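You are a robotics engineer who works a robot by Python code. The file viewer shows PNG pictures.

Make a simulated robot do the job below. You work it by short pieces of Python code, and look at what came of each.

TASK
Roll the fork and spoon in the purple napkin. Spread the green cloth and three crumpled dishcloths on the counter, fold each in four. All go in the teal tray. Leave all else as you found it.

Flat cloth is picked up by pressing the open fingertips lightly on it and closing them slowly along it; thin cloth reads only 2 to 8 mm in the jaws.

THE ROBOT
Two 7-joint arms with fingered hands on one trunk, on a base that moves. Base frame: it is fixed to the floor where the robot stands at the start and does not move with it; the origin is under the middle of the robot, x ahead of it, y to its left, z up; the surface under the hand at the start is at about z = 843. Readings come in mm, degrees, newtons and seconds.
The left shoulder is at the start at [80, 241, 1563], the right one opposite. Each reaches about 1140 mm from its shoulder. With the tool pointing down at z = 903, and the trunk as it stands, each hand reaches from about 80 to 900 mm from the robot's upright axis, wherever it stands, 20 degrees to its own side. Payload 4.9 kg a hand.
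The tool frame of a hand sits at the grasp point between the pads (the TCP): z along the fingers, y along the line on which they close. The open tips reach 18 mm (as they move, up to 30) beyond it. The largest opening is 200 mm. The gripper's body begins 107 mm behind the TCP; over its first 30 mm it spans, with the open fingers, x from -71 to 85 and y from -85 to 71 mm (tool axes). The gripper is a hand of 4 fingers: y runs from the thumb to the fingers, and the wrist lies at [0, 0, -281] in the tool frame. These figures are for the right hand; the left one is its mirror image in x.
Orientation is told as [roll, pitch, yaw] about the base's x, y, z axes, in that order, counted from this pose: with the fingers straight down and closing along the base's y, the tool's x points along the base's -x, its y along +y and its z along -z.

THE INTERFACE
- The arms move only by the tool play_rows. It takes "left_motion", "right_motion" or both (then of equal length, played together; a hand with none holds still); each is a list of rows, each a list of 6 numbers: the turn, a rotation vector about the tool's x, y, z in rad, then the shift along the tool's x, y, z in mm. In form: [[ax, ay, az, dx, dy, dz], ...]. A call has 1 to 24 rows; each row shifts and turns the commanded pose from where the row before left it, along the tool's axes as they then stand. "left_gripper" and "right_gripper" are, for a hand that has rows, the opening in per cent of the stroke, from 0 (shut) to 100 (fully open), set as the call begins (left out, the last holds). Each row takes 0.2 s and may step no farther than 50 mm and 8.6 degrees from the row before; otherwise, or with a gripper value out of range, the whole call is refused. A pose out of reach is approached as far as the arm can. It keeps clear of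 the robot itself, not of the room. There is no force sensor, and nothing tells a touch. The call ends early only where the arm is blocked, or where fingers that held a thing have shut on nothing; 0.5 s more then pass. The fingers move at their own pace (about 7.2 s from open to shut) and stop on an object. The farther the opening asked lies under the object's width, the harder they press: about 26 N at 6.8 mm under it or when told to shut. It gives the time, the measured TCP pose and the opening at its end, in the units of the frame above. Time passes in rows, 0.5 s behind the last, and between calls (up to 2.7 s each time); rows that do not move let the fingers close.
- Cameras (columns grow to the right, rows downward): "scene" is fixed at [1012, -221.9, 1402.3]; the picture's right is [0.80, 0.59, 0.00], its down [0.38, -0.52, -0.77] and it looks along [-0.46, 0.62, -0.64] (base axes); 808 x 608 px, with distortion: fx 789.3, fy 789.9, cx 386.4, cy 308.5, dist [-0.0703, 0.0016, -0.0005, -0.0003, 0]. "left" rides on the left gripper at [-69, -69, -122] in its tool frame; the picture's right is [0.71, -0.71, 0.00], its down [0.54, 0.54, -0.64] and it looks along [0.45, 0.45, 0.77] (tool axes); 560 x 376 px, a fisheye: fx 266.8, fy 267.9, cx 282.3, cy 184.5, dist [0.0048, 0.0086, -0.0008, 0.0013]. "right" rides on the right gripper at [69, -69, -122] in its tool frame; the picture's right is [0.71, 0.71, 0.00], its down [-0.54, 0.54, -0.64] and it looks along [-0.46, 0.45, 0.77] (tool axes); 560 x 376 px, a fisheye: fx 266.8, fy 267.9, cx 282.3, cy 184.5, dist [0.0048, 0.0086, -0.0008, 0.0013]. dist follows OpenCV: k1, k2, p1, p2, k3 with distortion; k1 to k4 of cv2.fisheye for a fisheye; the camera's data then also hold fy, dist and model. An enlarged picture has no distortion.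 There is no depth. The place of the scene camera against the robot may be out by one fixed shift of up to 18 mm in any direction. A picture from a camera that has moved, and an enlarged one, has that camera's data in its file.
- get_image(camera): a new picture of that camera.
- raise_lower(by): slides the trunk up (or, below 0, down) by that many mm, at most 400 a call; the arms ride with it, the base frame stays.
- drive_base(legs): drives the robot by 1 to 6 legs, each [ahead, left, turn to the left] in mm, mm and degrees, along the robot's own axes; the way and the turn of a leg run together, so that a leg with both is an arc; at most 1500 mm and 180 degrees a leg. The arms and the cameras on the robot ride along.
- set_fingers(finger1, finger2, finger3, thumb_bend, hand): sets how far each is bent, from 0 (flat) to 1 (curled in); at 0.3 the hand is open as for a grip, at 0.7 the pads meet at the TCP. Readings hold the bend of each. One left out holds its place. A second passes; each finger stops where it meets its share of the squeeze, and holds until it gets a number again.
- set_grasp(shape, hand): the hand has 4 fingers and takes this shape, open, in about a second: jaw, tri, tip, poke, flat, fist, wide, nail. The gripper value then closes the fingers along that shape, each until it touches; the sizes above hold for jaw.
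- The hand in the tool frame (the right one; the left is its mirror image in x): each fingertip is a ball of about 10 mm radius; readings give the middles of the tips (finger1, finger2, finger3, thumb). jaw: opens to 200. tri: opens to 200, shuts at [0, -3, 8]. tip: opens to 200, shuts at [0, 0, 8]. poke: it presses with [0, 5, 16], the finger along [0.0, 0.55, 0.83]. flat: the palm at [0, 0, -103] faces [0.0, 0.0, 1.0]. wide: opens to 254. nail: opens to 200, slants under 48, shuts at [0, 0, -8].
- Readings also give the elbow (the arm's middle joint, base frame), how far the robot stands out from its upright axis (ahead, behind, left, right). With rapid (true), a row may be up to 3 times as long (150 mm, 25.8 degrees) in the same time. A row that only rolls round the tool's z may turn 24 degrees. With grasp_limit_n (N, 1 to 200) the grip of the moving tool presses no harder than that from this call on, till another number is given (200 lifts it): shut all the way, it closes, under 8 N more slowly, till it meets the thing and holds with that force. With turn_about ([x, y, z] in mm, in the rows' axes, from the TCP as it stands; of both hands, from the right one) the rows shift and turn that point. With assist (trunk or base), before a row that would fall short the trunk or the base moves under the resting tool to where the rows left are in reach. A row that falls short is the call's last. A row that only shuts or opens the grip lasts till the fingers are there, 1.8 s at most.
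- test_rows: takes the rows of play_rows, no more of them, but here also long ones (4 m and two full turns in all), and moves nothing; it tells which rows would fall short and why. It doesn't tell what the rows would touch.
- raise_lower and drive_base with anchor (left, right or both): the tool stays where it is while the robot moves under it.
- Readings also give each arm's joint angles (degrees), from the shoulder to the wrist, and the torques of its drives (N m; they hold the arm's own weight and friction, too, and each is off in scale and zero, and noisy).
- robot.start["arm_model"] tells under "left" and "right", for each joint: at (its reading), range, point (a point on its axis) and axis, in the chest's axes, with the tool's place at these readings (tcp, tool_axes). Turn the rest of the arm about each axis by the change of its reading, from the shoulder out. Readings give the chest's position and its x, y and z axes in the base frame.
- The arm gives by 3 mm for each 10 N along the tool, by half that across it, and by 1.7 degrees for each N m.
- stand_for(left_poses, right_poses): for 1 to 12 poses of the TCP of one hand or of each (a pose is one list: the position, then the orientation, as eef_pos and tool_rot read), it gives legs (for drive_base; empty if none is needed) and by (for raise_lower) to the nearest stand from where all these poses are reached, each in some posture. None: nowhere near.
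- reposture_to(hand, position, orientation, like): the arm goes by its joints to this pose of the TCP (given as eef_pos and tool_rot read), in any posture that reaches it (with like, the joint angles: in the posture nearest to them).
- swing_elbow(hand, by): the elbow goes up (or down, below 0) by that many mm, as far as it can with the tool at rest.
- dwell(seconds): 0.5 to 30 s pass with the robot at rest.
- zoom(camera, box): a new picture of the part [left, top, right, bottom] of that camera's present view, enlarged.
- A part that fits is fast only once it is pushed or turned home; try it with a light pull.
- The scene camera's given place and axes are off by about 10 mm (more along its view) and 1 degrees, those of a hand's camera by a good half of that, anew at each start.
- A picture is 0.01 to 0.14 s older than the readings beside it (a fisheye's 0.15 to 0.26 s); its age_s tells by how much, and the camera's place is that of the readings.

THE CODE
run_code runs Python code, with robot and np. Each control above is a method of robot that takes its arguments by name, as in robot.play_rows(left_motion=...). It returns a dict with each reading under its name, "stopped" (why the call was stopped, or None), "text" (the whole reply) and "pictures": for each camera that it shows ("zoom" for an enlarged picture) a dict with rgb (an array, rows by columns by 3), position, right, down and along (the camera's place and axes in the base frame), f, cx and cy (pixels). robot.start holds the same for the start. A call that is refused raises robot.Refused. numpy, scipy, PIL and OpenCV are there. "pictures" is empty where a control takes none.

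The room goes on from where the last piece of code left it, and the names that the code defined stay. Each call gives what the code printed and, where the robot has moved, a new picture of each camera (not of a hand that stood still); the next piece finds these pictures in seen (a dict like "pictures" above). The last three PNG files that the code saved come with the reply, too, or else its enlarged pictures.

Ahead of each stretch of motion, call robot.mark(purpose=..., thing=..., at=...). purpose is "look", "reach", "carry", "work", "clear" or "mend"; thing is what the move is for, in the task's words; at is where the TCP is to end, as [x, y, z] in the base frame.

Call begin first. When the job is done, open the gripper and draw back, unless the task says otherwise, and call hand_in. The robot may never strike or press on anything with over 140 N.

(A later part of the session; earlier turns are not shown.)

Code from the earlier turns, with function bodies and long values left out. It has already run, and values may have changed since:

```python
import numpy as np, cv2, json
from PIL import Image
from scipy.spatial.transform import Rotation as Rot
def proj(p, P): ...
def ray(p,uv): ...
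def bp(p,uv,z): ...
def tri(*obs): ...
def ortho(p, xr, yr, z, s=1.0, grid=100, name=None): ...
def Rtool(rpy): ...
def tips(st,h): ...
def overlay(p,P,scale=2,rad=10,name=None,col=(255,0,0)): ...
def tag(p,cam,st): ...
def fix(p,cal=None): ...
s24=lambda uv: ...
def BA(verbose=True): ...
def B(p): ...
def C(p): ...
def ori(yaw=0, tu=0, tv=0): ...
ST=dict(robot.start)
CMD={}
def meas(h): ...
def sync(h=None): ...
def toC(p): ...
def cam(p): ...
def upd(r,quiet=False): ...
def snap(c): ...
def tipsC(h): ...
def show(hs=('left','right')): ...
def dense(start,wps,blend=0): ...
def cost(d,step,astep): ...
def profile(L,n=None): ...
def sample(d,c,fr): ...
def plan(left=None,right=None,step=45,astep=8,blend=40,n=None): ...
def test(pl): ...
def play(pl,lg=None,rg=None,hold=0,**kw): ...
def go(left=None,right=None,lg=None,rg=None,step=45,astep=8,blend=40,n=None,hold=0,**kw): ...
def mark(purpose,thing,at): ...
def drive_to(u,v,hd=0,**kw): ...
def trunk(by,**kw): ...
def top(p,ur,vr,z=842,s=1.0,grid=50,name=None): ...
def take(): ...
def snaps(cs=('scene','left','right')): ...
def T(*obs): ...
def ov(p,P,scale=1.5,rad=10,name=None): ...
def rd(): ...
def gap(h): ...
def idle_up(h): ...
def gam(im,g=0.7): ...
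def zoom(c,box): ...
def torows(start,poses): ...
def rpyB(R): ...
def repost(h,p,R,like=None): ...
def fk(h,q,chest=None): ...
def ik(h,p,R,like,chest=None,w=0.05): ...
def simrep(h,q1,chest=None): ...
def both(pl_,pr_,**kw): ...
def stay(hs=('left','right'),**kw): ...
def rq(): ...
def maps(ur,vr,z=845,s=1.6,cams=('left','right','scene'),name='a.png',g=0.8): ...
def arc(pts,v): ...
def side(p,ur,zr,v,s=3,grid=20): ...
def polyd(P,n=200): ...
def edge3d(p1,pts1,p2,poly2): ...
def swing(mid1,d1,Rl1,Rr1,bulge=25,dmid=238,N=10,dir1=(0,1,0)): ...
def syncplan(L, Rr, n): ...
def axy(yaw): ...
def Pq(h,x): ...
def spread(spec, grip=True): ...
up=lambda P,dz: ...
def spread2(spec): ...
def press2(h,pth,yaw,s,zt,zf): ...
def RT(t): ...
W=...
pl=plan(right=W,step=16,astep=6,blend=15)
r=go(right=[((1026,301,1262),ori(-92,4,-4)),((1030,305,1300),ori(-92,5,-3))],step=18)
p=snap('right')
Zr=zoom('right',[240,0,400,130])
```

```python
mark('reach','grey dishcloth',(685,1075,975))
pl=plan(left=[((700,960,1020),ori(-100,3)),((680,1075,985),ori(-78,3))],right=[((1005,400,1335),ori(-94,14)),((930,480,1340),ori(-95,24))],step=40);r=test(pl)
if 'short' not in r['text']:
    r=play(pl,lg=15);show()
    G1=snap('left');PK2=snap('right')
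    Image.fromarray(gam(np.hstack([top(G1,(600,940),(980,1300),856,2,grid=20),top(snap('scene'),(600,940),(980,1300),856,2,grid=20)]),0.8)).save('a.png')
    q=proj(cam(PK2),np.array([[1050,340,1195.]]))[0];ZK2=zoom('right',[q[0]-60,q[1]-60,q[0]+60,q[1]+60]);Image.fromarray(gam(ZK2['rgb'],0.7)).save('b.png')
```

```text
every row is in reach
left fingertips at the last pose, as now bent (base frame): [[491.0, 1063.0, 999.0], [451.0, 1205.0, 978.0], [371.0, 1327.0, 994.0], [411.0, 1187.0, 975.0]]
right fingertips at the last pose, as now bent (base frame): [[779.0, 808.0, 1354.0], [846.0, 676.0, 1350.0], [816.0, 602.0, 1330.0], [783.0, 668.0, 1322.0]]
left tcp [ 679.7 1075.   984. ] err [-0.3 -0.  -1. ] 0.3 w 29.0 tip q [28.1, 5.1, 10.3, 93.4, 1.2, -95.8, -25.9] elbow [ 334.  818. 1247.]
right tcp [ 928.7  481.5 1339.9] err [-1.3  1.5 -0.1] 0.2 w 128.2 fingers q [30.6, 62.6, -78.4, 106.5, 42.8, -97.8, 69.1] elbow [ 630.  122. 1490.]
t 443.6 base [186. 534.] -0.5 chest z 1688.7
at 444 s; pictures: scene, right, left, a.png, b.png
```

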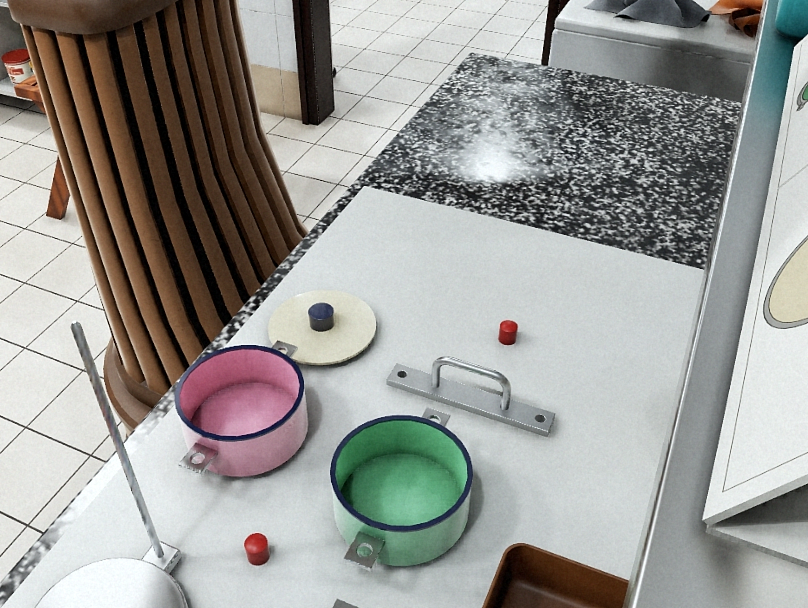

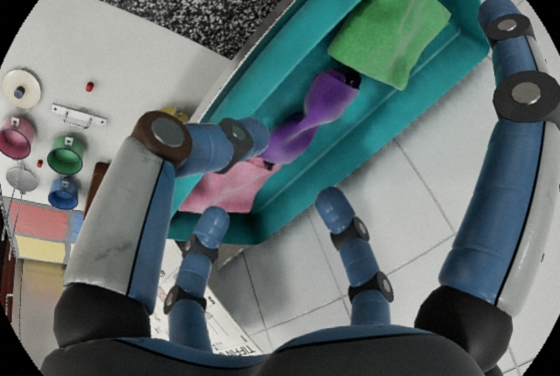

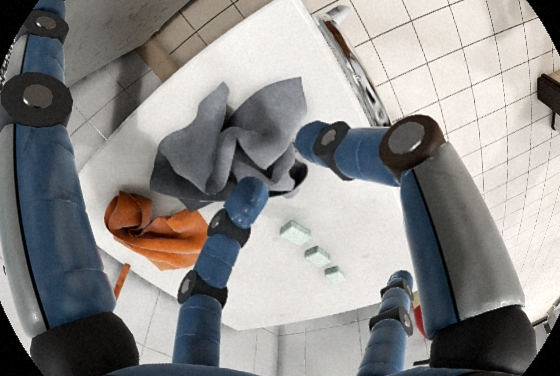

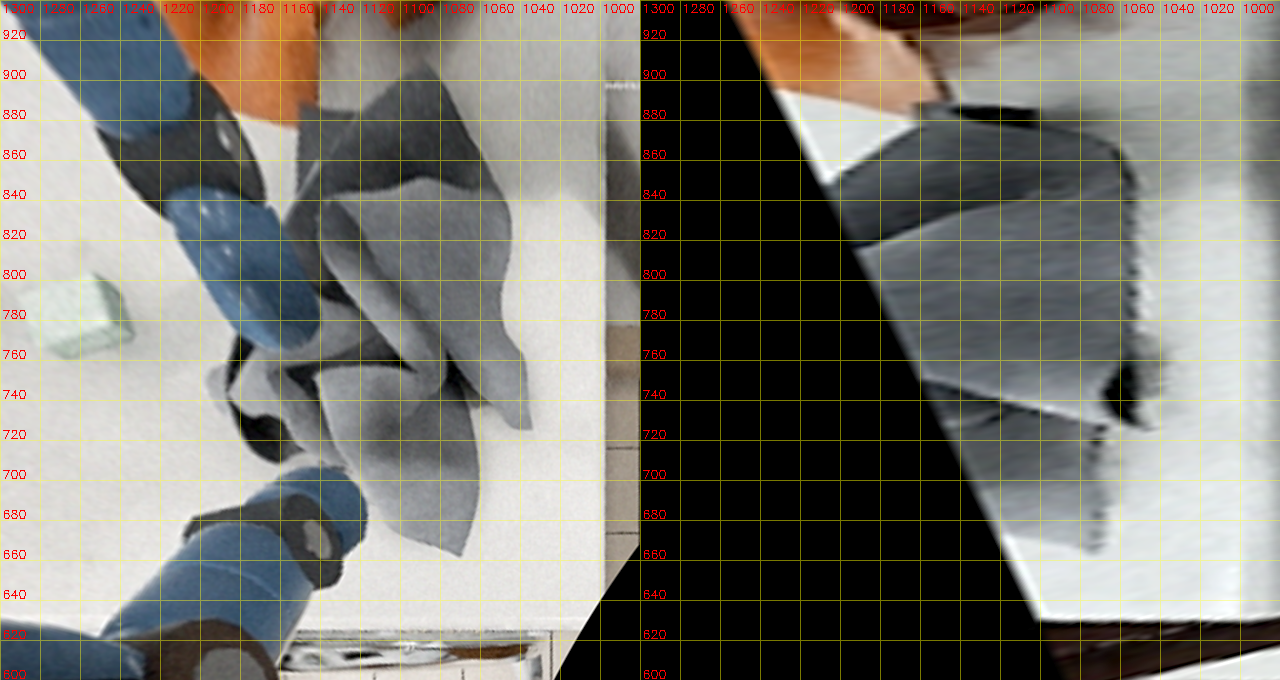

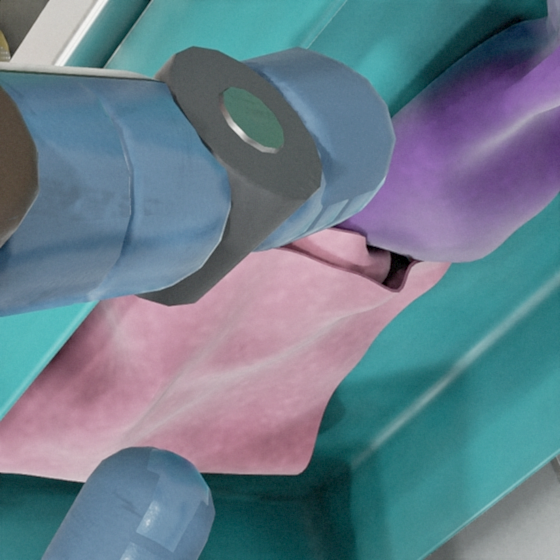

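```python
Zl=zoom('left',[200,55,340,195]);Zs=zoom('scene',[570,0,680,50])
Image.fromarray(gam(Zl['rgb'],0.7)).save('a.png');Image.fromarray(gam(Zs['rgb'],0.7)).save('b.png')
```

```text
at 444 s; pictures: a.png, b.png
```

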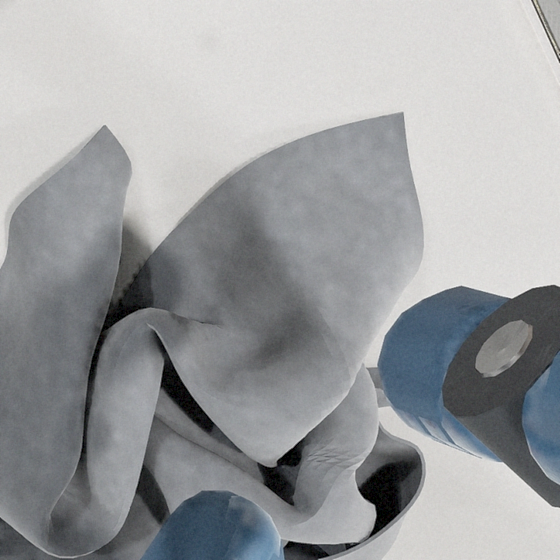

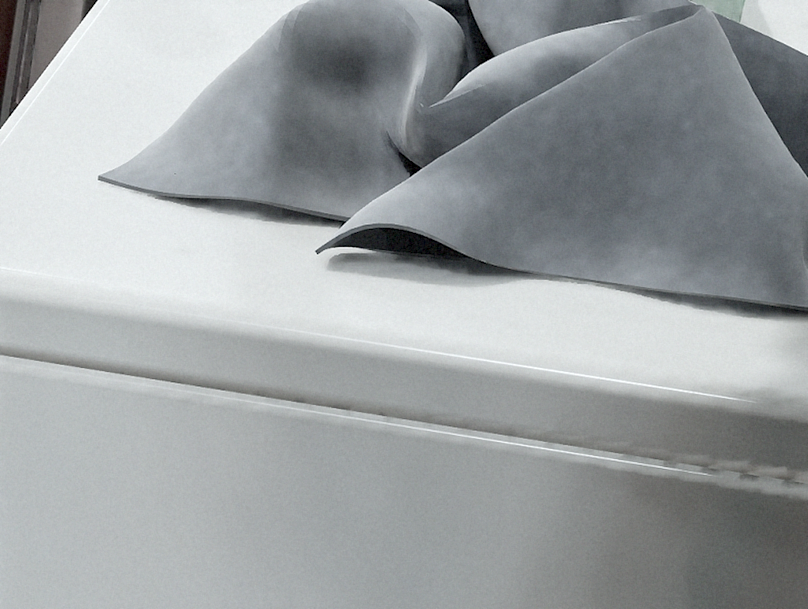

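```python
print(T((Zl,(403,112)),(Zs,(99,177))),T((Zl,(105,125)),(Zs,(316,251))))
a=axy(-62);R=ori(-62,0.6*a[0],0.6*a[1]);c=np.array([697.5,1087.5,0])
pl=plan(left=[(Pq('left',c-6*a+[0,0,910]),R),(Pq('left',c+[0,0,869]),R)],right=[((820,470,1300),ori(-92,22)),((790,450,1250),ori(-90,18))],step=22,blend=15);r=test(pl)
if 'short' not in r['text']:
    r=play(pl,rg=17);show();print(tipsC('left')[[1,3]])
```

```text
(array([ 662.6, 1071.2,  855.5]), array([1.3, 1.3])) (array([ 726. , 1034.8,  858. ]), array([1.6, 1.6]))
every row is in reach
left fingertips at the last pose, as now bent (base frame): [[539.0, 1101.0, 883.0], [463.0, 1228.0, 862.0], [350.0, 1322.0, 880.0], [425.0, 1196.0, 861.0]]
right fingertips at the last pose, as now bent (base frame): [[639.0, 746.0, 1259.0], [716.0, 620.0, 1256.0], [691.0, 543.0, 1242.0], [652.0, 606.0, 1234.0]]
left tcp [ 696.2 1088.   870.6] err [0.4 0.2 0.6] 0.4 w 29.5 tip q [27.7, 10.9, 11.4, 70.6, -1.7, -80.4, -10.8] elbow [ 372.  838. 1257.]
right tcp [ 789.3  450.8 1249.6] err [-0.7  0.8 -0.4] 0.2 w 35.5 tip q [43.5, 53.9, -92.3, 121.8, 39.6, -100.8, 69.9] elbow [ 554.   73. 1423.]
t 446.7 base [186. 534.] -0.5 chest z 1688.1
[[ 716.92461917 1099.31306239  862.62757259]
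 [ 674.41648266 1077.44651116  862.35874675]]
at 447 s; pictures: scene, right, left
```

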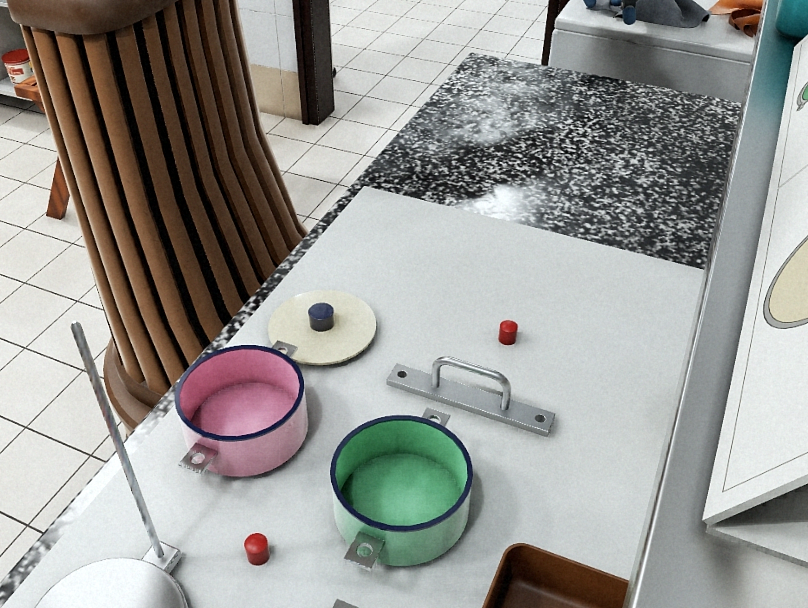

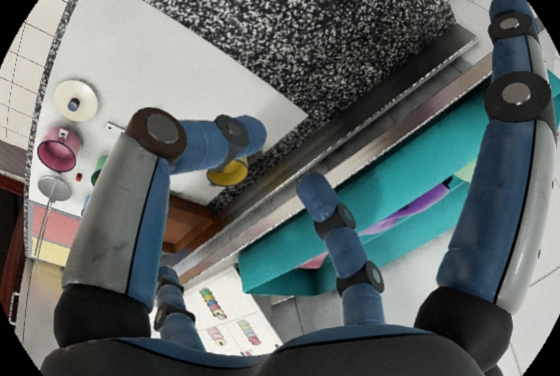

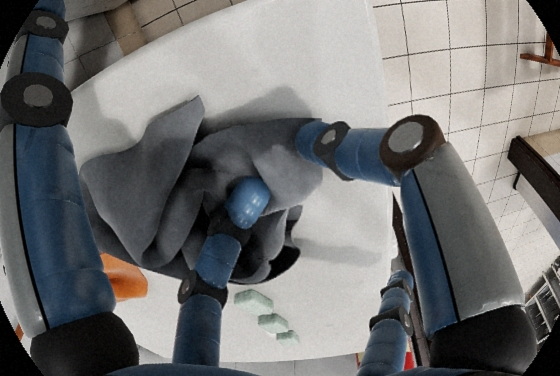

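```python
r=go(left=[up(CMD['left'],-1.8)],n=1);print(meas('left')[0]-CMD['left'][0])
r=stay(['left'],lg=0,grasp_limit_n=13);print(gap('left'),ST['left_fingertips'])
if gap('left')>16:
    mark('carry','grey dishcloth',(770,720,1290))
    r=go(left=[((712,1088,940),ori(-66,3)),((740,1085,1060),ori(-74,8))],step=28);print(gap('left'),ST['left_fingertips'])
```

```text
[0.72647083 0.33727784 2.2       ]
19.6 [[-132.0, -0.2, -2.7], [0.0, 10.4, 8.5], [127.2, -0.4, 2.4], [0.2, -9.1, 10.3]]
19.6 [[-115.9, -0.2, 7.6], [0.0, 10.4, 8.5], [129.3, -0.8, 1.1], [0.2, -9.1, 10.3]]
at 452 s; pictures: scene, left
```

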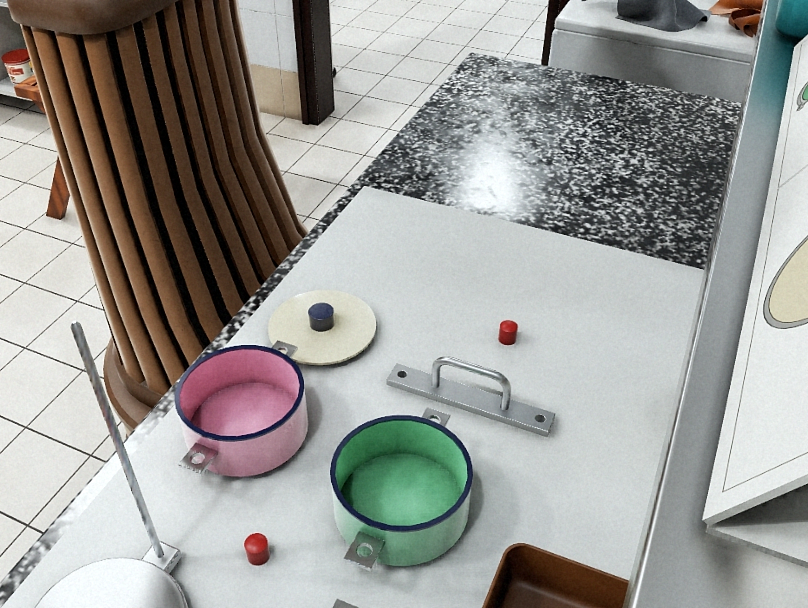

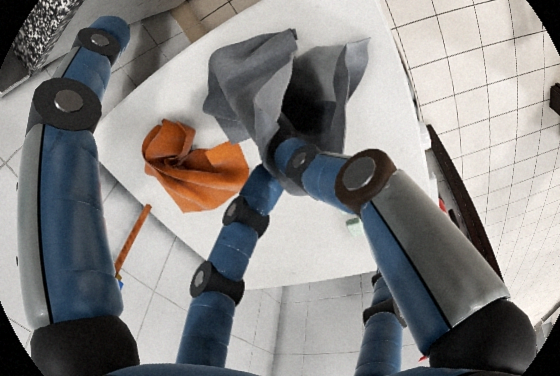

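```python
pl=plan(left=[((765,1075,1200),ori(-80,16)),((775,1020,1285),ori(-85,24)),((775,700,1292),ori(-90,24))],right=[((770,440,1170),ori(-90,10,25)),((750,470,1060),ori(-90,0,92))],step=35,blend=70);print(len(pl['left']));r=test(pl)
```

```text
17
every row is in reach
left fingertips at the last pose, as now bent (base frame): [[632.0, 738.0, 1286.0], [616.0, 853.0, 1288.0], [576.0, 977.0, 1291.0], [600.0, 850.0, 1279.0]]
right fingertips at the last pose, as now bent (base frame): [[634.0, 604.0, 1205.0], [653.0, 635.0, 1060.0], [632.0, 614.0, 913.0], [602.0, 623.0, 1060.0]]
at 453 s; pictures: scene
```

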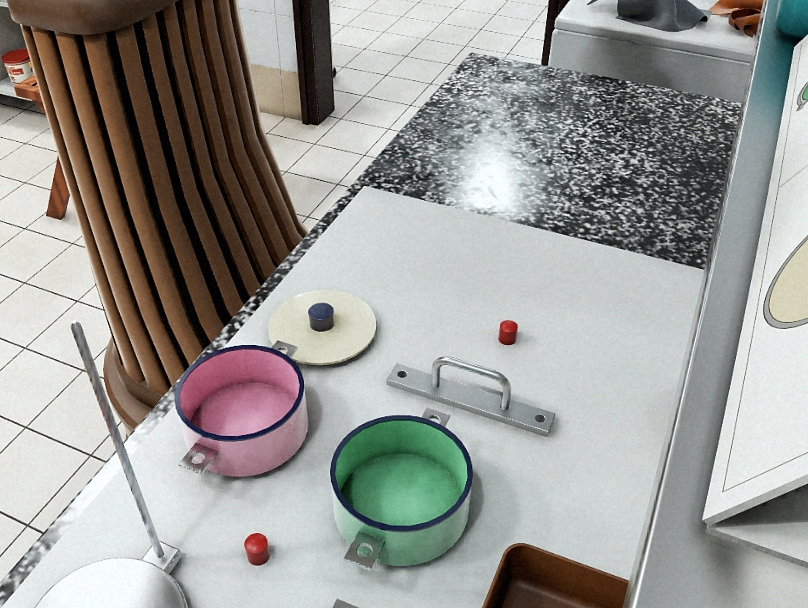

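```python
pl=plan(left=[((765,1075,1200),ori(-80,16)),((775,1020,1285),ori(-85,24)),((775,700,1292),ori(-90,24))],right=[((770,440,1170),ori(-90,10,25)),((750,470,1060),ori(-90,0,92))],step=35,blend=70,n=21)
r=play(pl);show();print(gap('left'),ST['left_fingertips'])
```

```text
left tcp [ 774.1  699.6 1291.8] err [-0.9 -0.4 -0.2] 0.3 w 0.0 tip q [55.2, 25.0, -76.0, 133.4, 16.2, -115.1, 34.6] elbow [ 412.  913. 1286.]
right tcp [ 750.   469.2 1059.6] err [ 0.  -0.8 -0.4] 0.3 w 35.5 tip q [56.7, 24.2, -80.3, 54.3, 122.9, -83.4, -29.0] elbow [ 403.  155. 1282.]
t 458.6 base [186. 534.] -0.5 chest z 1687.2
19.6 [[-115.9, -0.2, 7.6], [0.0, 10.4, 8.5], [128.8, -0.6, 0.5], [0.2, -9.1, 10.3]]
at 459 s; pictures: scene, right, left
```

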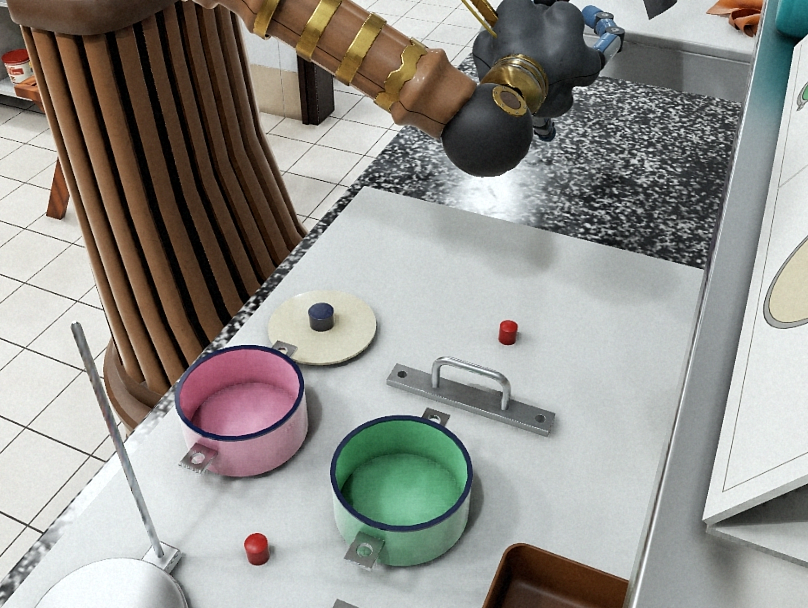

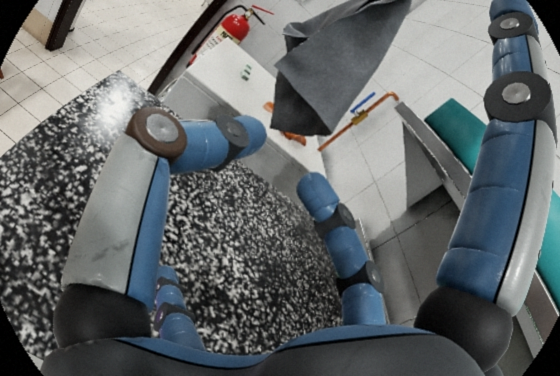

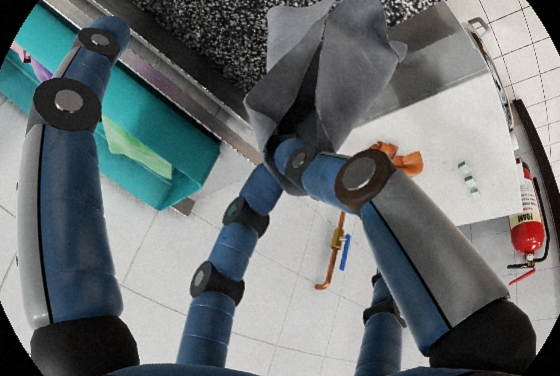

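```python
Zl=zoom('left',[230,0,430,200]);Zr=zoom('right',[250,0,430,160]);Zs=zoom('scene',[600,0,720,60])
Image.fromarray(gam(Zl['rgb'],0.6)).save('a.png');Image.fromarray(gam(Zr['rgb'],0.6)).save('b.png');Image.fromarray(gam(Zs['rgb'],0.6)).save('c.png')
```

```text
at 462 s; pictures: a.png, b.png, c.png
```

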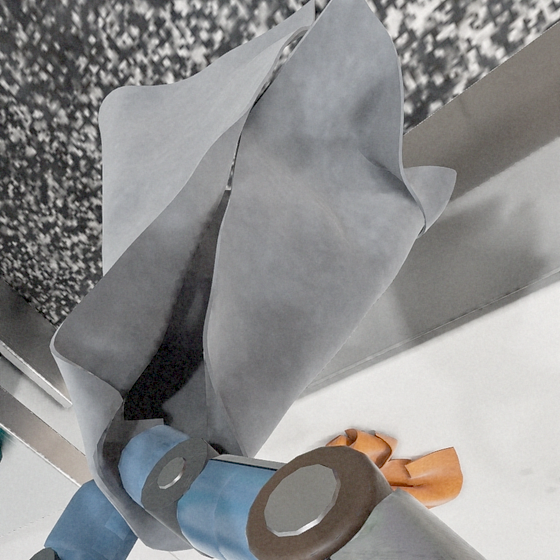

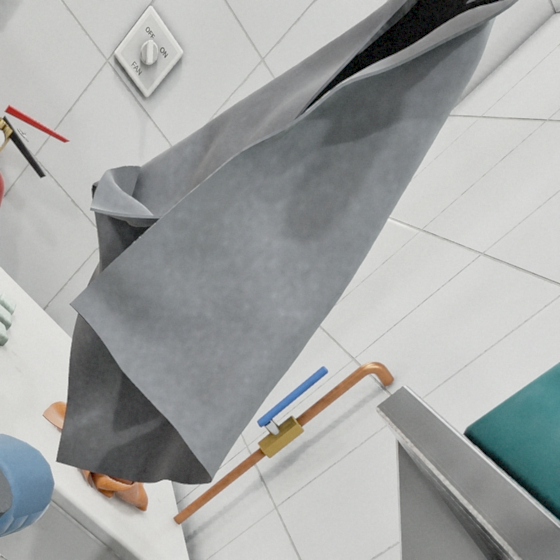

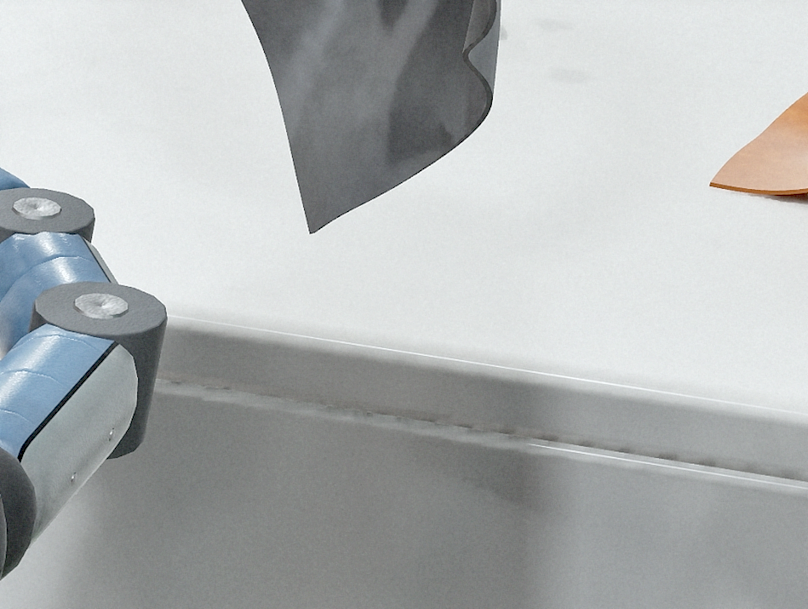

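```python
print('low',T((Zr,(57,461)),(Zs,(311,233))))
print('A',T((Zr,(72,305)),(Zl,(313,1))))
print('B',T((Zr,(92,208)),(Zl,(355,0))))
E1=edge3d(Zr,[(110,268),(160,220),(210,178),(260,142),(300,117),(350,80),(420,48)],Zl,[(313,3),(300,20),(275,50),(255,100),(235,122),(170,205),(100,280),(55,335)])
E2=edge3d(Zr,[(100,340),(130,380),(170,425),(205,465)],Zl,[(313,3),(270,35),(220,60),(170,85),(120,86),(102,100),(100,125)])
```

```text
low (array([813.9, 743.1, 970.3]), array([1.4, 1.4]))
A (array([ 738.4,  674.6, 1061.5]), array([1.1, 1.1]))
B (array([ 718.6,  680. , 1096.7]), array([0.1, 0.1]))
(110, 268) [ 740.6  673.2 1086.2] [0.1 0.1]
(160, 220) [ 742.1  670.2 1115.7] [0. 0.]
(210, 178) [ 746.   672.5 1141.2] [0.2 0.2]
(260, 142) [ 750.8  670.8 1163.8] [0.1 0.1]
(300, 117) [ 755.4  669.7 1180.2] [0.1 0.1]
(350, 80) [ 758.8  667.8 1200.2] [0.2 0.2]
(420, 48) [ 769.2  665.4 1223.8] [0.1 0.1]
(100, 340) [ 760.   670.8 1060.4] [0.2 0.2]
(130, 380) [ 783.   662.6 1059. ] [0. 0.]
(170, 425) [ 810.   648.6 1060.5] [0. 0.]
(205, 465) [ 835.1  638.2 1061.3] [0.1 0.1]
at 462 s; pictures: none, as the robot has not moved
```

```python
def Rz(a): return Rot.from_euler('z',a,degrees=True).as_matrix()
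def side_R(theta,t=96): return Rz(theta-90)@ori(-90,0,t)
pl=plan(left=[((780,700,1292),ori(-18,26))],right=[((728,540,1075),side_R(60))],astep=6.5);print(len(pl['left']));r=test(pl)
if 'short' not in r['text']:
    mark('reach','grey dishcloth, second corner',(790,665,1075))
    r=play(pl);show()
```

```text
13
every row is in reach
left fingertips at the last pose, as now bent (base frame): [[716.0, 839.0, 1335.0], [613.0, 862.0, 1286.0], [492.0, 867.0, 1238.0], [612.0, 844.0, 1282.0]]
right fingertips at the last pose, as now bent (base frame): [[585.0, 658.0, 1218.0], [620.0, 684.0, 1075.0], [594.0, 687.0, 928.0], [570.0, 700.0, 1075.0]]
left tcp [ 779.6  700.4 1291.6] err [-0.4  0.4 -0.4] 0.2 w 0.0 tip q [45.1, 14.5, -61.2, 133.4, 5.2, -115.0, 93.6] elbow [ 385.  841. 1260.]
right tcp [ 727.6  539.3 1073.8] err [-0.4 -0.7 -1.2] 0.4 w 35.5 tip q [107.9, 19.8, -136.1, 78.9, 140.5, -47.4, -42.1] elbow [ 254.  165. 1257.]
t 466.8 base [186. 534.] -0.5 chest z 1687.4
at 467 s; pictures: scene, right, left
```

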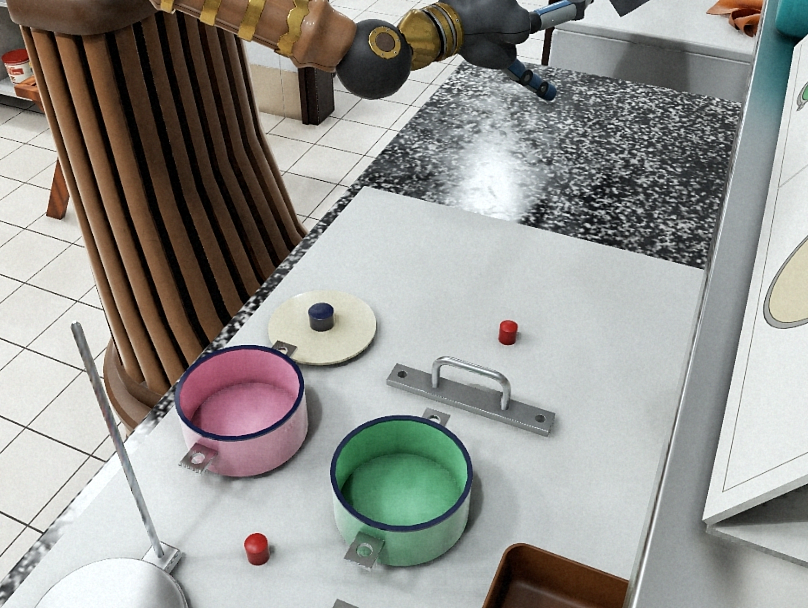

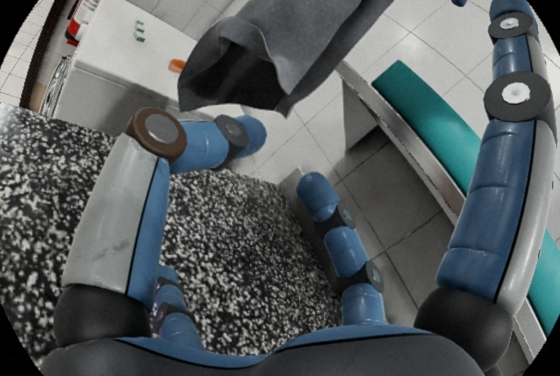

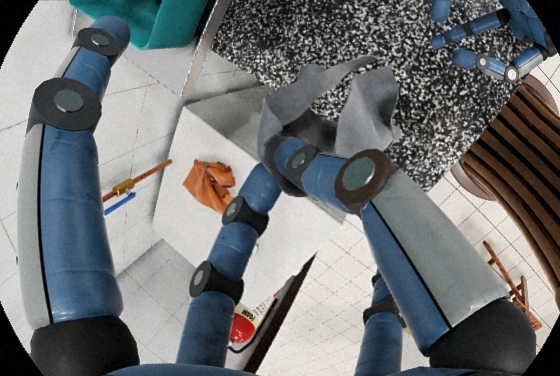

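```python
Zl=zoom('left',[240,30,420,210]);Zr=zoom('right',[170,0,370,140])
Image.fromarray(gam(Zl['rgb'],0.6)).save('a.png');Image.fromarray(gam(Zr['rgb'],0.55)).save('b.png')
```

```text
at 470 s; pictures: a.png, b.png
```

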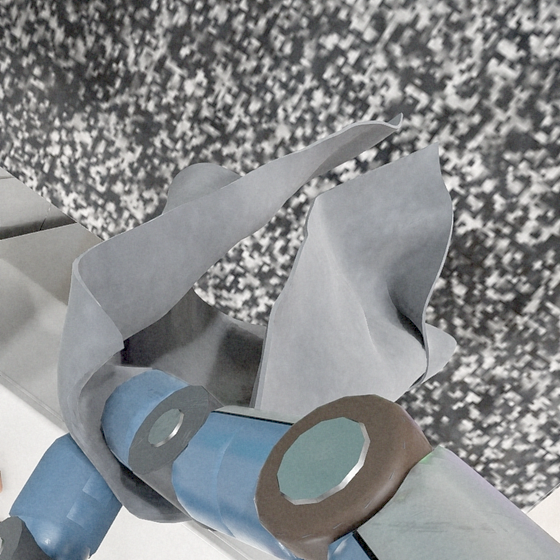

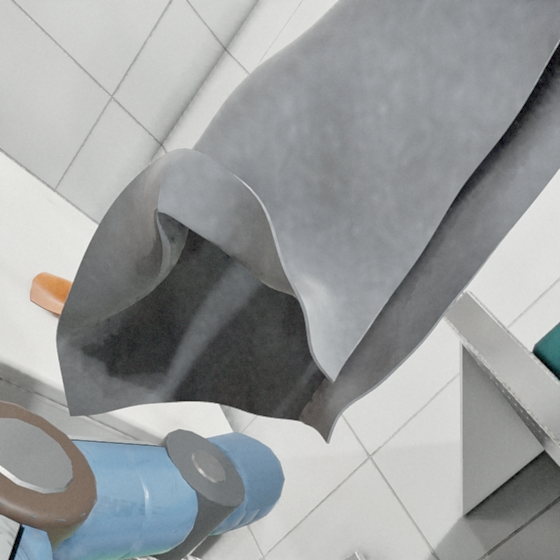

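```python
print('A',T((Zr,(328,443)),(Zl,(402,113))))
print('B',T((Zr,(332,382)),(Zl,(438,142))))
print('A up');E1=edge3d(Zr,[(335,415),(360,395),(400,363),(440,318),(490,258),(555,175)],Zl,[(402,113),(397,126),(380,122),(350,128),(300,150),(245,176),(165,212),(100,243),(75,260)])
print('A low');E2=edge3d(Zr,[(315,428),(295,420),(260,413),(220,404)],Zl,[(402,113),(398,133),(360,155),(320,178),(295,195),(270,222),(225,255),(195,285)])
print('B up');E3=edge3d(Zr,[(360,338),(400,285),(450,208),(500,140)],Zl,[(438,142),(400,160),(350,180),(316,198),(300,250),(275,300),(265,345),(256,405)])
print('B low');E4=edge3d(Zr,[(312,350),(300,300),(280,260),(265,205),(235,175)],Zl,[(438,142),(442,180),(452,215),(447,260),(425,310),(428,350),(425,375)])
```

```text
A (array([ 786.4,  620.1, 1074.6]), array([2.1, 2.1]))
B (array([ 767. ,  621.9, 1094. ]), array([1.4, 1.4]))
A up
(335, 415) [ 789.6  628.1 1082.8] [0. 0.]
(360, 395) [ 783.9  621.4 1096.6] [0.2 0.2]
(400, 363) [ 783.7  620.3 1115.2] [1.5 1.5]
(440, 318) [ 782.3  620.5 1135.4] [1.2 1.2]
(490, 258) [ 780.4  621.1 1159.2] [0.4 0.4]
(555, 175) [ 793.3  638.1 1193.1] [0. 0.]
A low
(315, 428) [ 783.3  624.7 1074.8] [0.2 0.2]
(295, 420) [ 789.8  642.1 1067.1] [0. 0.]
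(260, 413) [ 808.4  680.6 1047.2] [0.1 0.1]
(220, 404) [ 825.9  727.9 1021.4] [0.1 0.1]
B up
(360, 338) [ 768.5  626.6 1111. ] [0. 0.]
(400, 285) [ 778.9  641.  1132.6] [0. 0.]
(450, 208) [ 786.2  656.8 1162.8] [0.2 0.2]
(500, 140) [ 782.6  657.8 1187.6] [0.2 0.2]
B low
(312, 350) [ 758.6  629.8 1096.5] [0.1 0.1]
(300, 300) [ 747.4  638.  1105.1] [0.2 0.2]
(280, 260) [ 738.8  648.4 1108.8] [0.2 0.2]
(265, 205) [ 732.4  664.7 1116.4] [0.1 0.1]
(235, 175) [ 724.9  676.5 1115.3] [0.2 0.2]
at 470 s; pictures: none, as the robot has not moved
```

```python
R=side_R(66,96);tip=np.array([790.5,638,1082.5]);tcp=tip-8*R[:,2]+[0,0,0.8]
pl=plan(right=[(tcp-60*R[:,2]*[1,1,0],R),(tcp,R)],step=25,blend=25);r=test(pl)
if 'short' not in r['text']:
    r=play(pl,rg=15);show();print(tipsC('right'))
    Zl=zoom('left',[300,20,440,160]);Zr=zoom('right',[200,70,370,240])
    Image.fromarray(gam(np.hstack([Zl['rgb'],Zr['rgb']]),0.55)).save('a.png')
```

```text
every row is in reach
right fingertips at the last pose, as now bent (base frame): [[625.0, 758.0, 1226.0], [658.0, 789.0, 1083.0], [632.0, 788.0, 935.0], [606.0, 799.0, 1083.0]]
left tcp [ 778.7  700.8 1291.9] err [-1.3  0.8 -0.1] 0.2 w 0.0 tip q [45.2, 14.4, -61.3, 133.6, 5.1, -115.1, 93.4] elbow [ 384.  841. 1260.]
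right tcp [ 786.2  631.3 1082. ] err [-1.1  0.6 -0.5] 0.2 w 29.0 tip q [70.4, 7.2, -93.4, 68.6, 124.1, -53.1, -33.2] elbow [ 322.  255. 1244.]
t 472.1 base [186. 534.] -0.5 chest z 1687.9
[[ 775.20446707  604.77356374 1225.84084711]
 [ 811.29340559  629.23941617 1083.46770856]
 [ 787.73936051  635.13437876  935.59033918]
 [ 766.49015692  648.09624427 1082.63768322]]
at 472 s; pictures: scene, right, a.png
```

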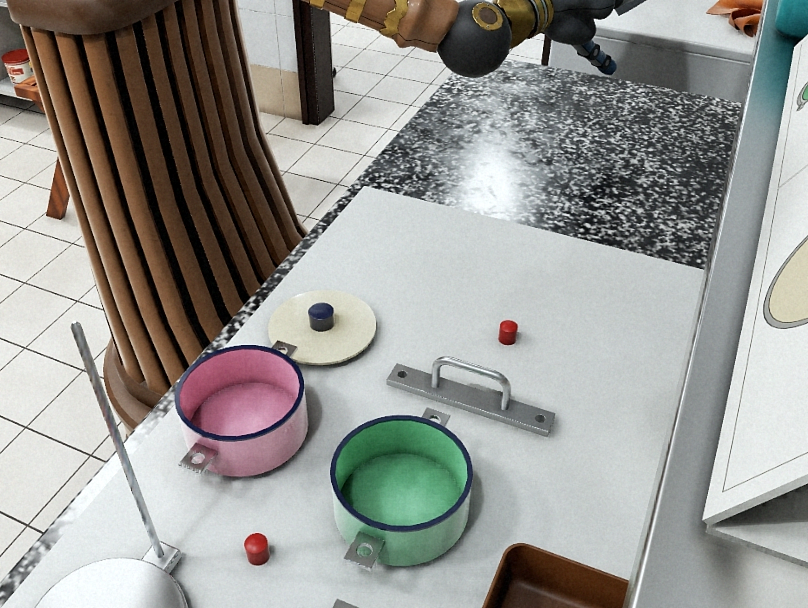

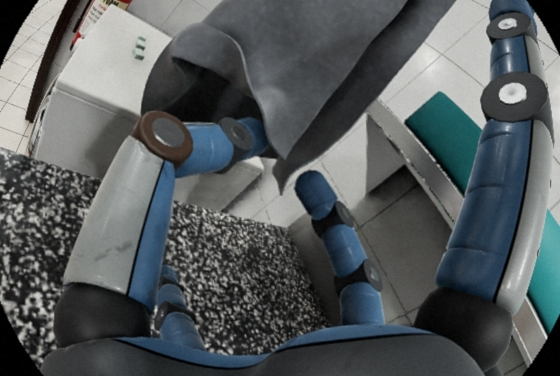

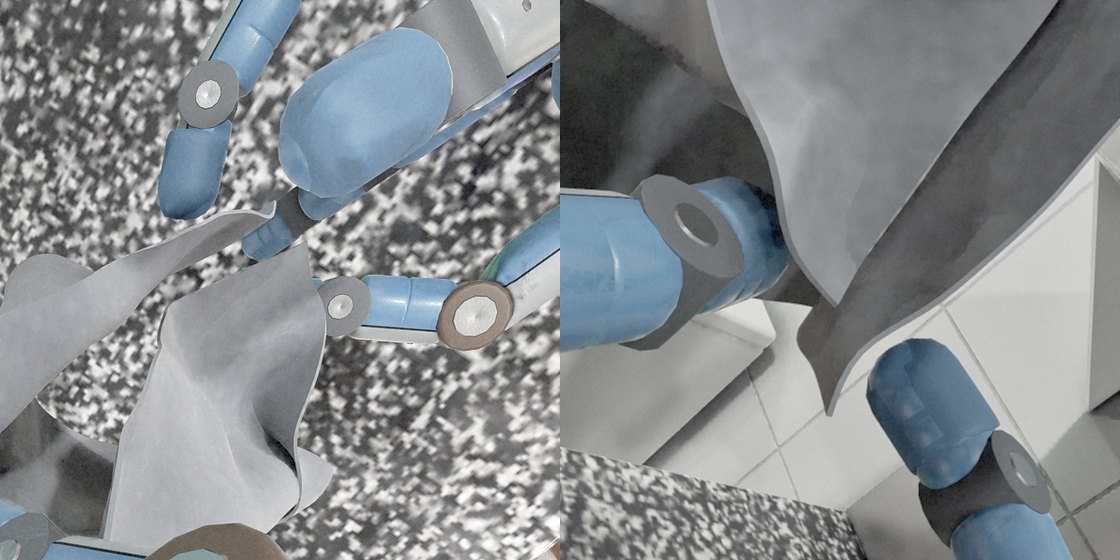

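```python
A,res=T((Zr,(269,416)),(Zl,(276,202)));print(A,res);print(T((Zr,(276,306)),(Zl,(307,241))))
if abs(A[1]-620)<8:
    r=stay(['right'],rg=0,grasp_limit_n=10);print(gap('right'),ST['right_fingertips'])
    Zl=zoom('left',[300,20,440,160]);Zr=zoom('right',[200,70,370,240])
    Image.fromarray(gam(np.hstack([Zl['rgb'],Zr['rgb']]),0.55)).save('a.png')
```

```text
[ 783.8  620.5 1075.4] [1.5 1.5]
(array([ 766.7,  624.8, 1094.3]), array([1.5, 1.5]))
19.8 [[146.1, 0.5, -13.0], [0.4, 11.4, 12.9], [-146.0, 0.1, -11.7], [0.6, -8.4, 12.3]]
at 475 s; pictures: scene, right, a.png
```

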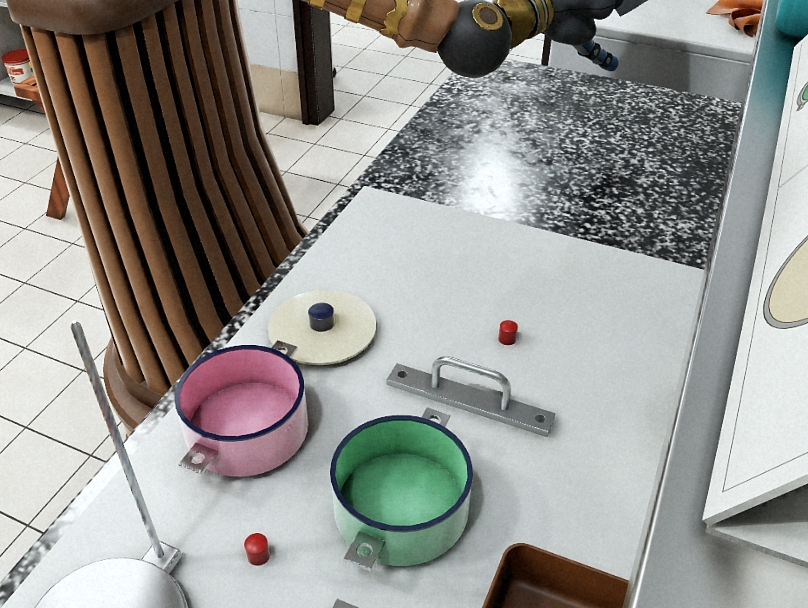

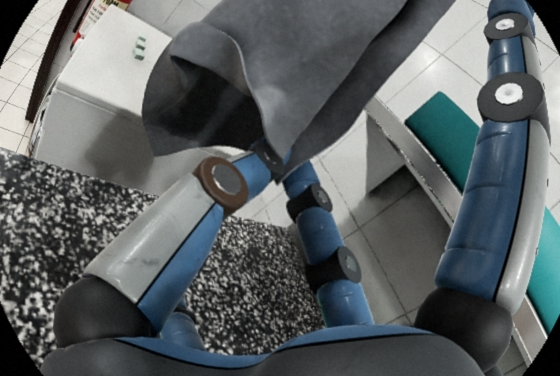

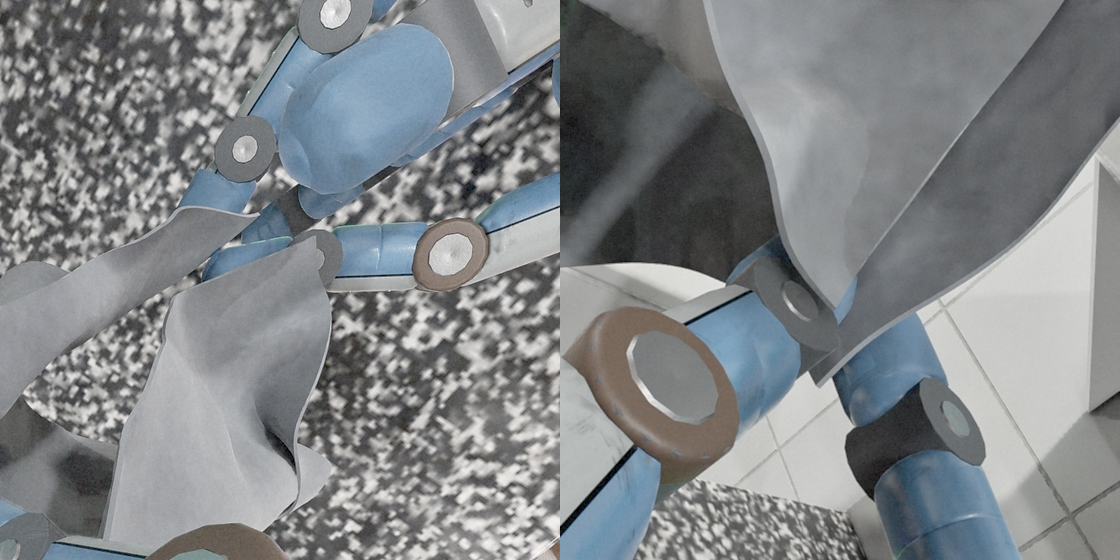

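```python
L,Rr=swing((868,595,1122),208,ori(-76,18,-5),ori(-76,18,5),bulge=25,dmid=204,N=20)
pl=syncplan(L,Rr,20);r=test(pl)
tl=np.array(ST['left_fingertips']);tr=np.array([[116,0,6],[0,10,10],[-116,0,6],[0,-10,10]])
print([round(np.linalg.norm((a+tl@Ra.T)[:,None]-(b+tr@Rb.T)[None],axis=-1).min()) for (a,Ra),(b,Rb) in zip(pl['left'],pl['right'])])
print(max(np.degrees(np.linalg.norm(x[:3])) for h in pl for x in np.array(torows(CMD[h],pl[h]))))
if 'short' not in r['text']:
    mark('work','grey dishcloth, spread',pl['left'][-1][0])
    r=play(pl,hold=2);show();print(gap('left'),gap('right'),ST['left_fingertips'],ST['right_fingertips'])
```

```text
every row is in reach
left fingertips at the last pose, as now bent (base frame): [[743.0, 766.0, 1142.0], [704.0, 874.0, 1124.0], [638.0, 985.0, 1110.0], [689.0, 866.0, 1118.0]]
right fingertips at the last pose, as now bent (base frame): [[680.0, 780.0, 1130.0], [748.0, 671.0, 1121.0], [796.0, 552.0, 1128.0], [733.0, 664.0, 1116.0]]
[106, 104, 102, 99, 97, 95, 93, 91, 89, 88, 88, 88, 88, 82, 77, 72, 68, 64, 61, 58]
6.17965248286486
left tcp [ 864.3  699.8 1129.7] err [-1.3  0.1  0.1] 0.1 w 0.0 tip q [52.5, 23.4, -72.9, 105.9, 20.0, -92.8, 41.5] elbow [ 413.  899. 1283.]
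right tcp [ 864.3  490.4 1129.2] err [-1.2  0.1 -0.4] 0.2 w 0.0 tip q [35.4, 64.2, -106.2, 101.4, 44.4, -70.9, 61.9] elbow [ 612.   93. 1483.]
t 480.5 base [186. 534.] -0.5 chest z 1688.4
19.5 18.1 [[-115.9, -0.2, 7.6], [0.0, 10.4, 8.5], [128.8, -0.6, 0.5], [0.3, -9.1, 9.5]] [[115.5, 0.3, 6.4], [-0.4, 7.9, 11.8], [-116.1, -0.1, 5.9], [0.5, -10.1, 10.6]]
at 481 s; pictures: scene, right, left
```

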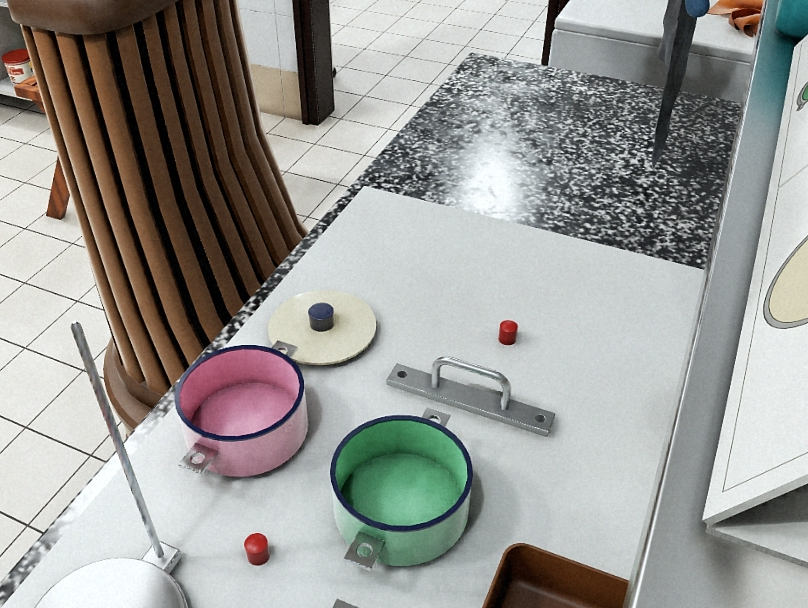

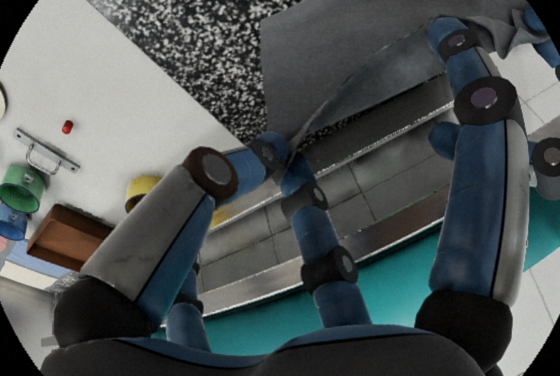

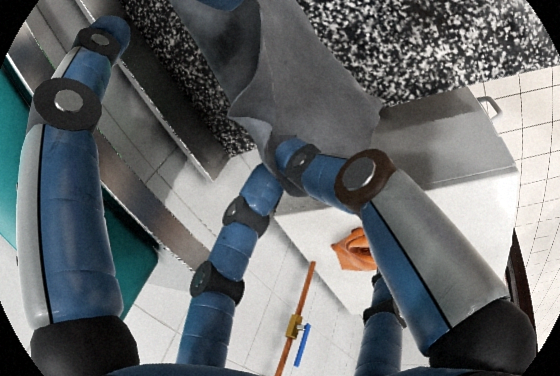

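```python
Zs=zoom('scene',[560,0,800,190]);Zr=zoom('right',[230,0,540,200]);Zl=zoom('left',[170,0,420,220])
Image.fromarray(gam(Zs['rgb'],0.5)).save('a.png');Image.fromarray(gam(np.hstack([Zl['rgb'],Zr['rgb']]),0.55)).save('b.png')
```

```text
at 482 s; pictures: a.png, b.png
```

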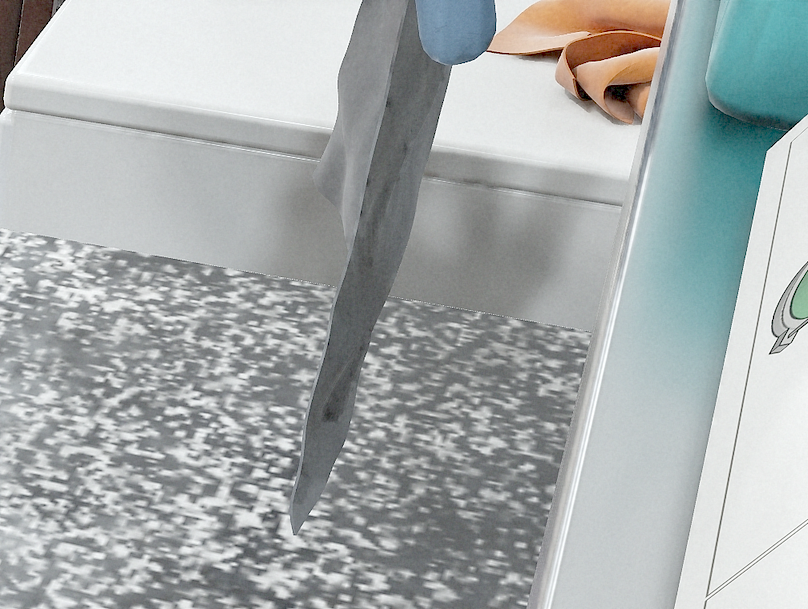

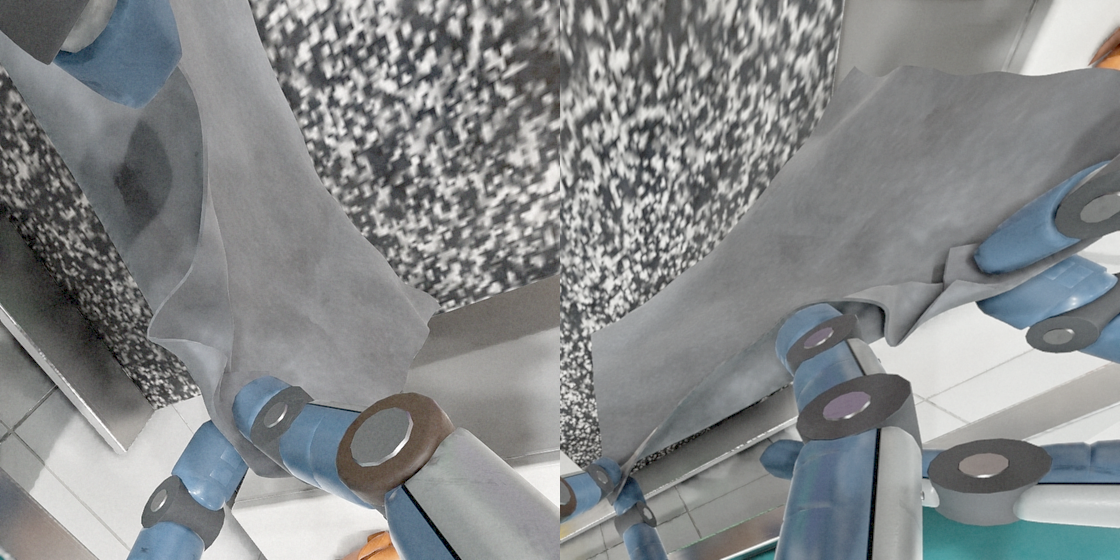

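```python
Xr,res=T((Zs,(296,535)),(Zr,(32,333)));print(Xr,res)
Xl,res=T((Zl,(438,305)),(Zr,(295,66)),(Zs,(314,177)));print(Xl,res,np.linalg.norm(Xl-Xr))
print(tipsC('left')[[1,3]].mean(0),tipsC('right')[[1,3]].mean(0))
```

```text
[876.8 518.8 866.3] [0.1 0.1]
[830.5 774.9 912.8] [0.4 0.7 0.5] 264.3731264709029
[ 867.60879419  699.35145868 1121.33441647] [ 866.79926928  491.20059969 1118.2436521 ]
at 482 s; pictures: none, as the robot has not moved
```

```python
Lp=[(864,1100),(802,1040),(702,962),(632,905),(594,877)]
off=[(4,-38),(10,-32),(19,-22),(27,-8),(32,1)]
tl_=[18,21,23,25,25];tv_=[5,5,4,3,3]
L=[((u+o[0],697,z+o[1]),ori(-77,t,-w)) for (u,z),o,t,w in zip(Lp,off,tl_,tv_)];Rr=[((u,482,z),ori(-77,t,w)) for (u,z),t,w in zip(Lp,tl_,tv_)]
pl=syncplan(L,Rr,19);r=test(pl)
print([round(np.linalg.norm(a-b)) for (a,_),(b,_) in zip(pl['left'],pl['right'])])
if 'short' not in r['text']:
    mark('work','grey dishcloth, spread',L[-1][0])
    r=play(pl);show();print(gap('left'),gap('right'))
    P=maps((520,900),(400,800),z=843,s=1.25)
```

```text
every row is in reach
left fingertips at the last pose, as now bent (base frame): [[508.0, 711.0, 889.0], [471.0, 820.0, 874.0], [408.0, 932.0, 859.0], [456.0, 812.0, 865.0]]
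right fingertips at the last pose, as now bent (base frame): [[429.0, 704.0, 866.0], [487.0, 603.0, 869.0], [527.0, 494.0, 876.0], [472.0, 596.0, 862.0]]
[210, 212, 213, 216, 218, 218, 218, 218, 217, 217, 217, 217, 217, 217, 217, 217, 217, 217, 217]
left tcp [625.  696.5 878.2] err [-1.  -0.5  0.2] 0.2 w 0.0 tip q [11.4, -25.8, -13.8, 101.8, -4.1, -51.7, 14.8] elbow [ 113.  733. 1268.]
right tcp [593.4 480.3 876.6] err [-0.6 -1.7 -0.4] 0.4 w 0.0 tip q [49.6, 41.2, -143.3, 99.6, -2.2, -66.3, 88.1] elbow [ 458.  102. 1329.]
t 489.0 base [186. 534.] -0.5 chest z 1687.7
19.5 18.1
at 489 s; pictures: scene, right, left, a.png
```

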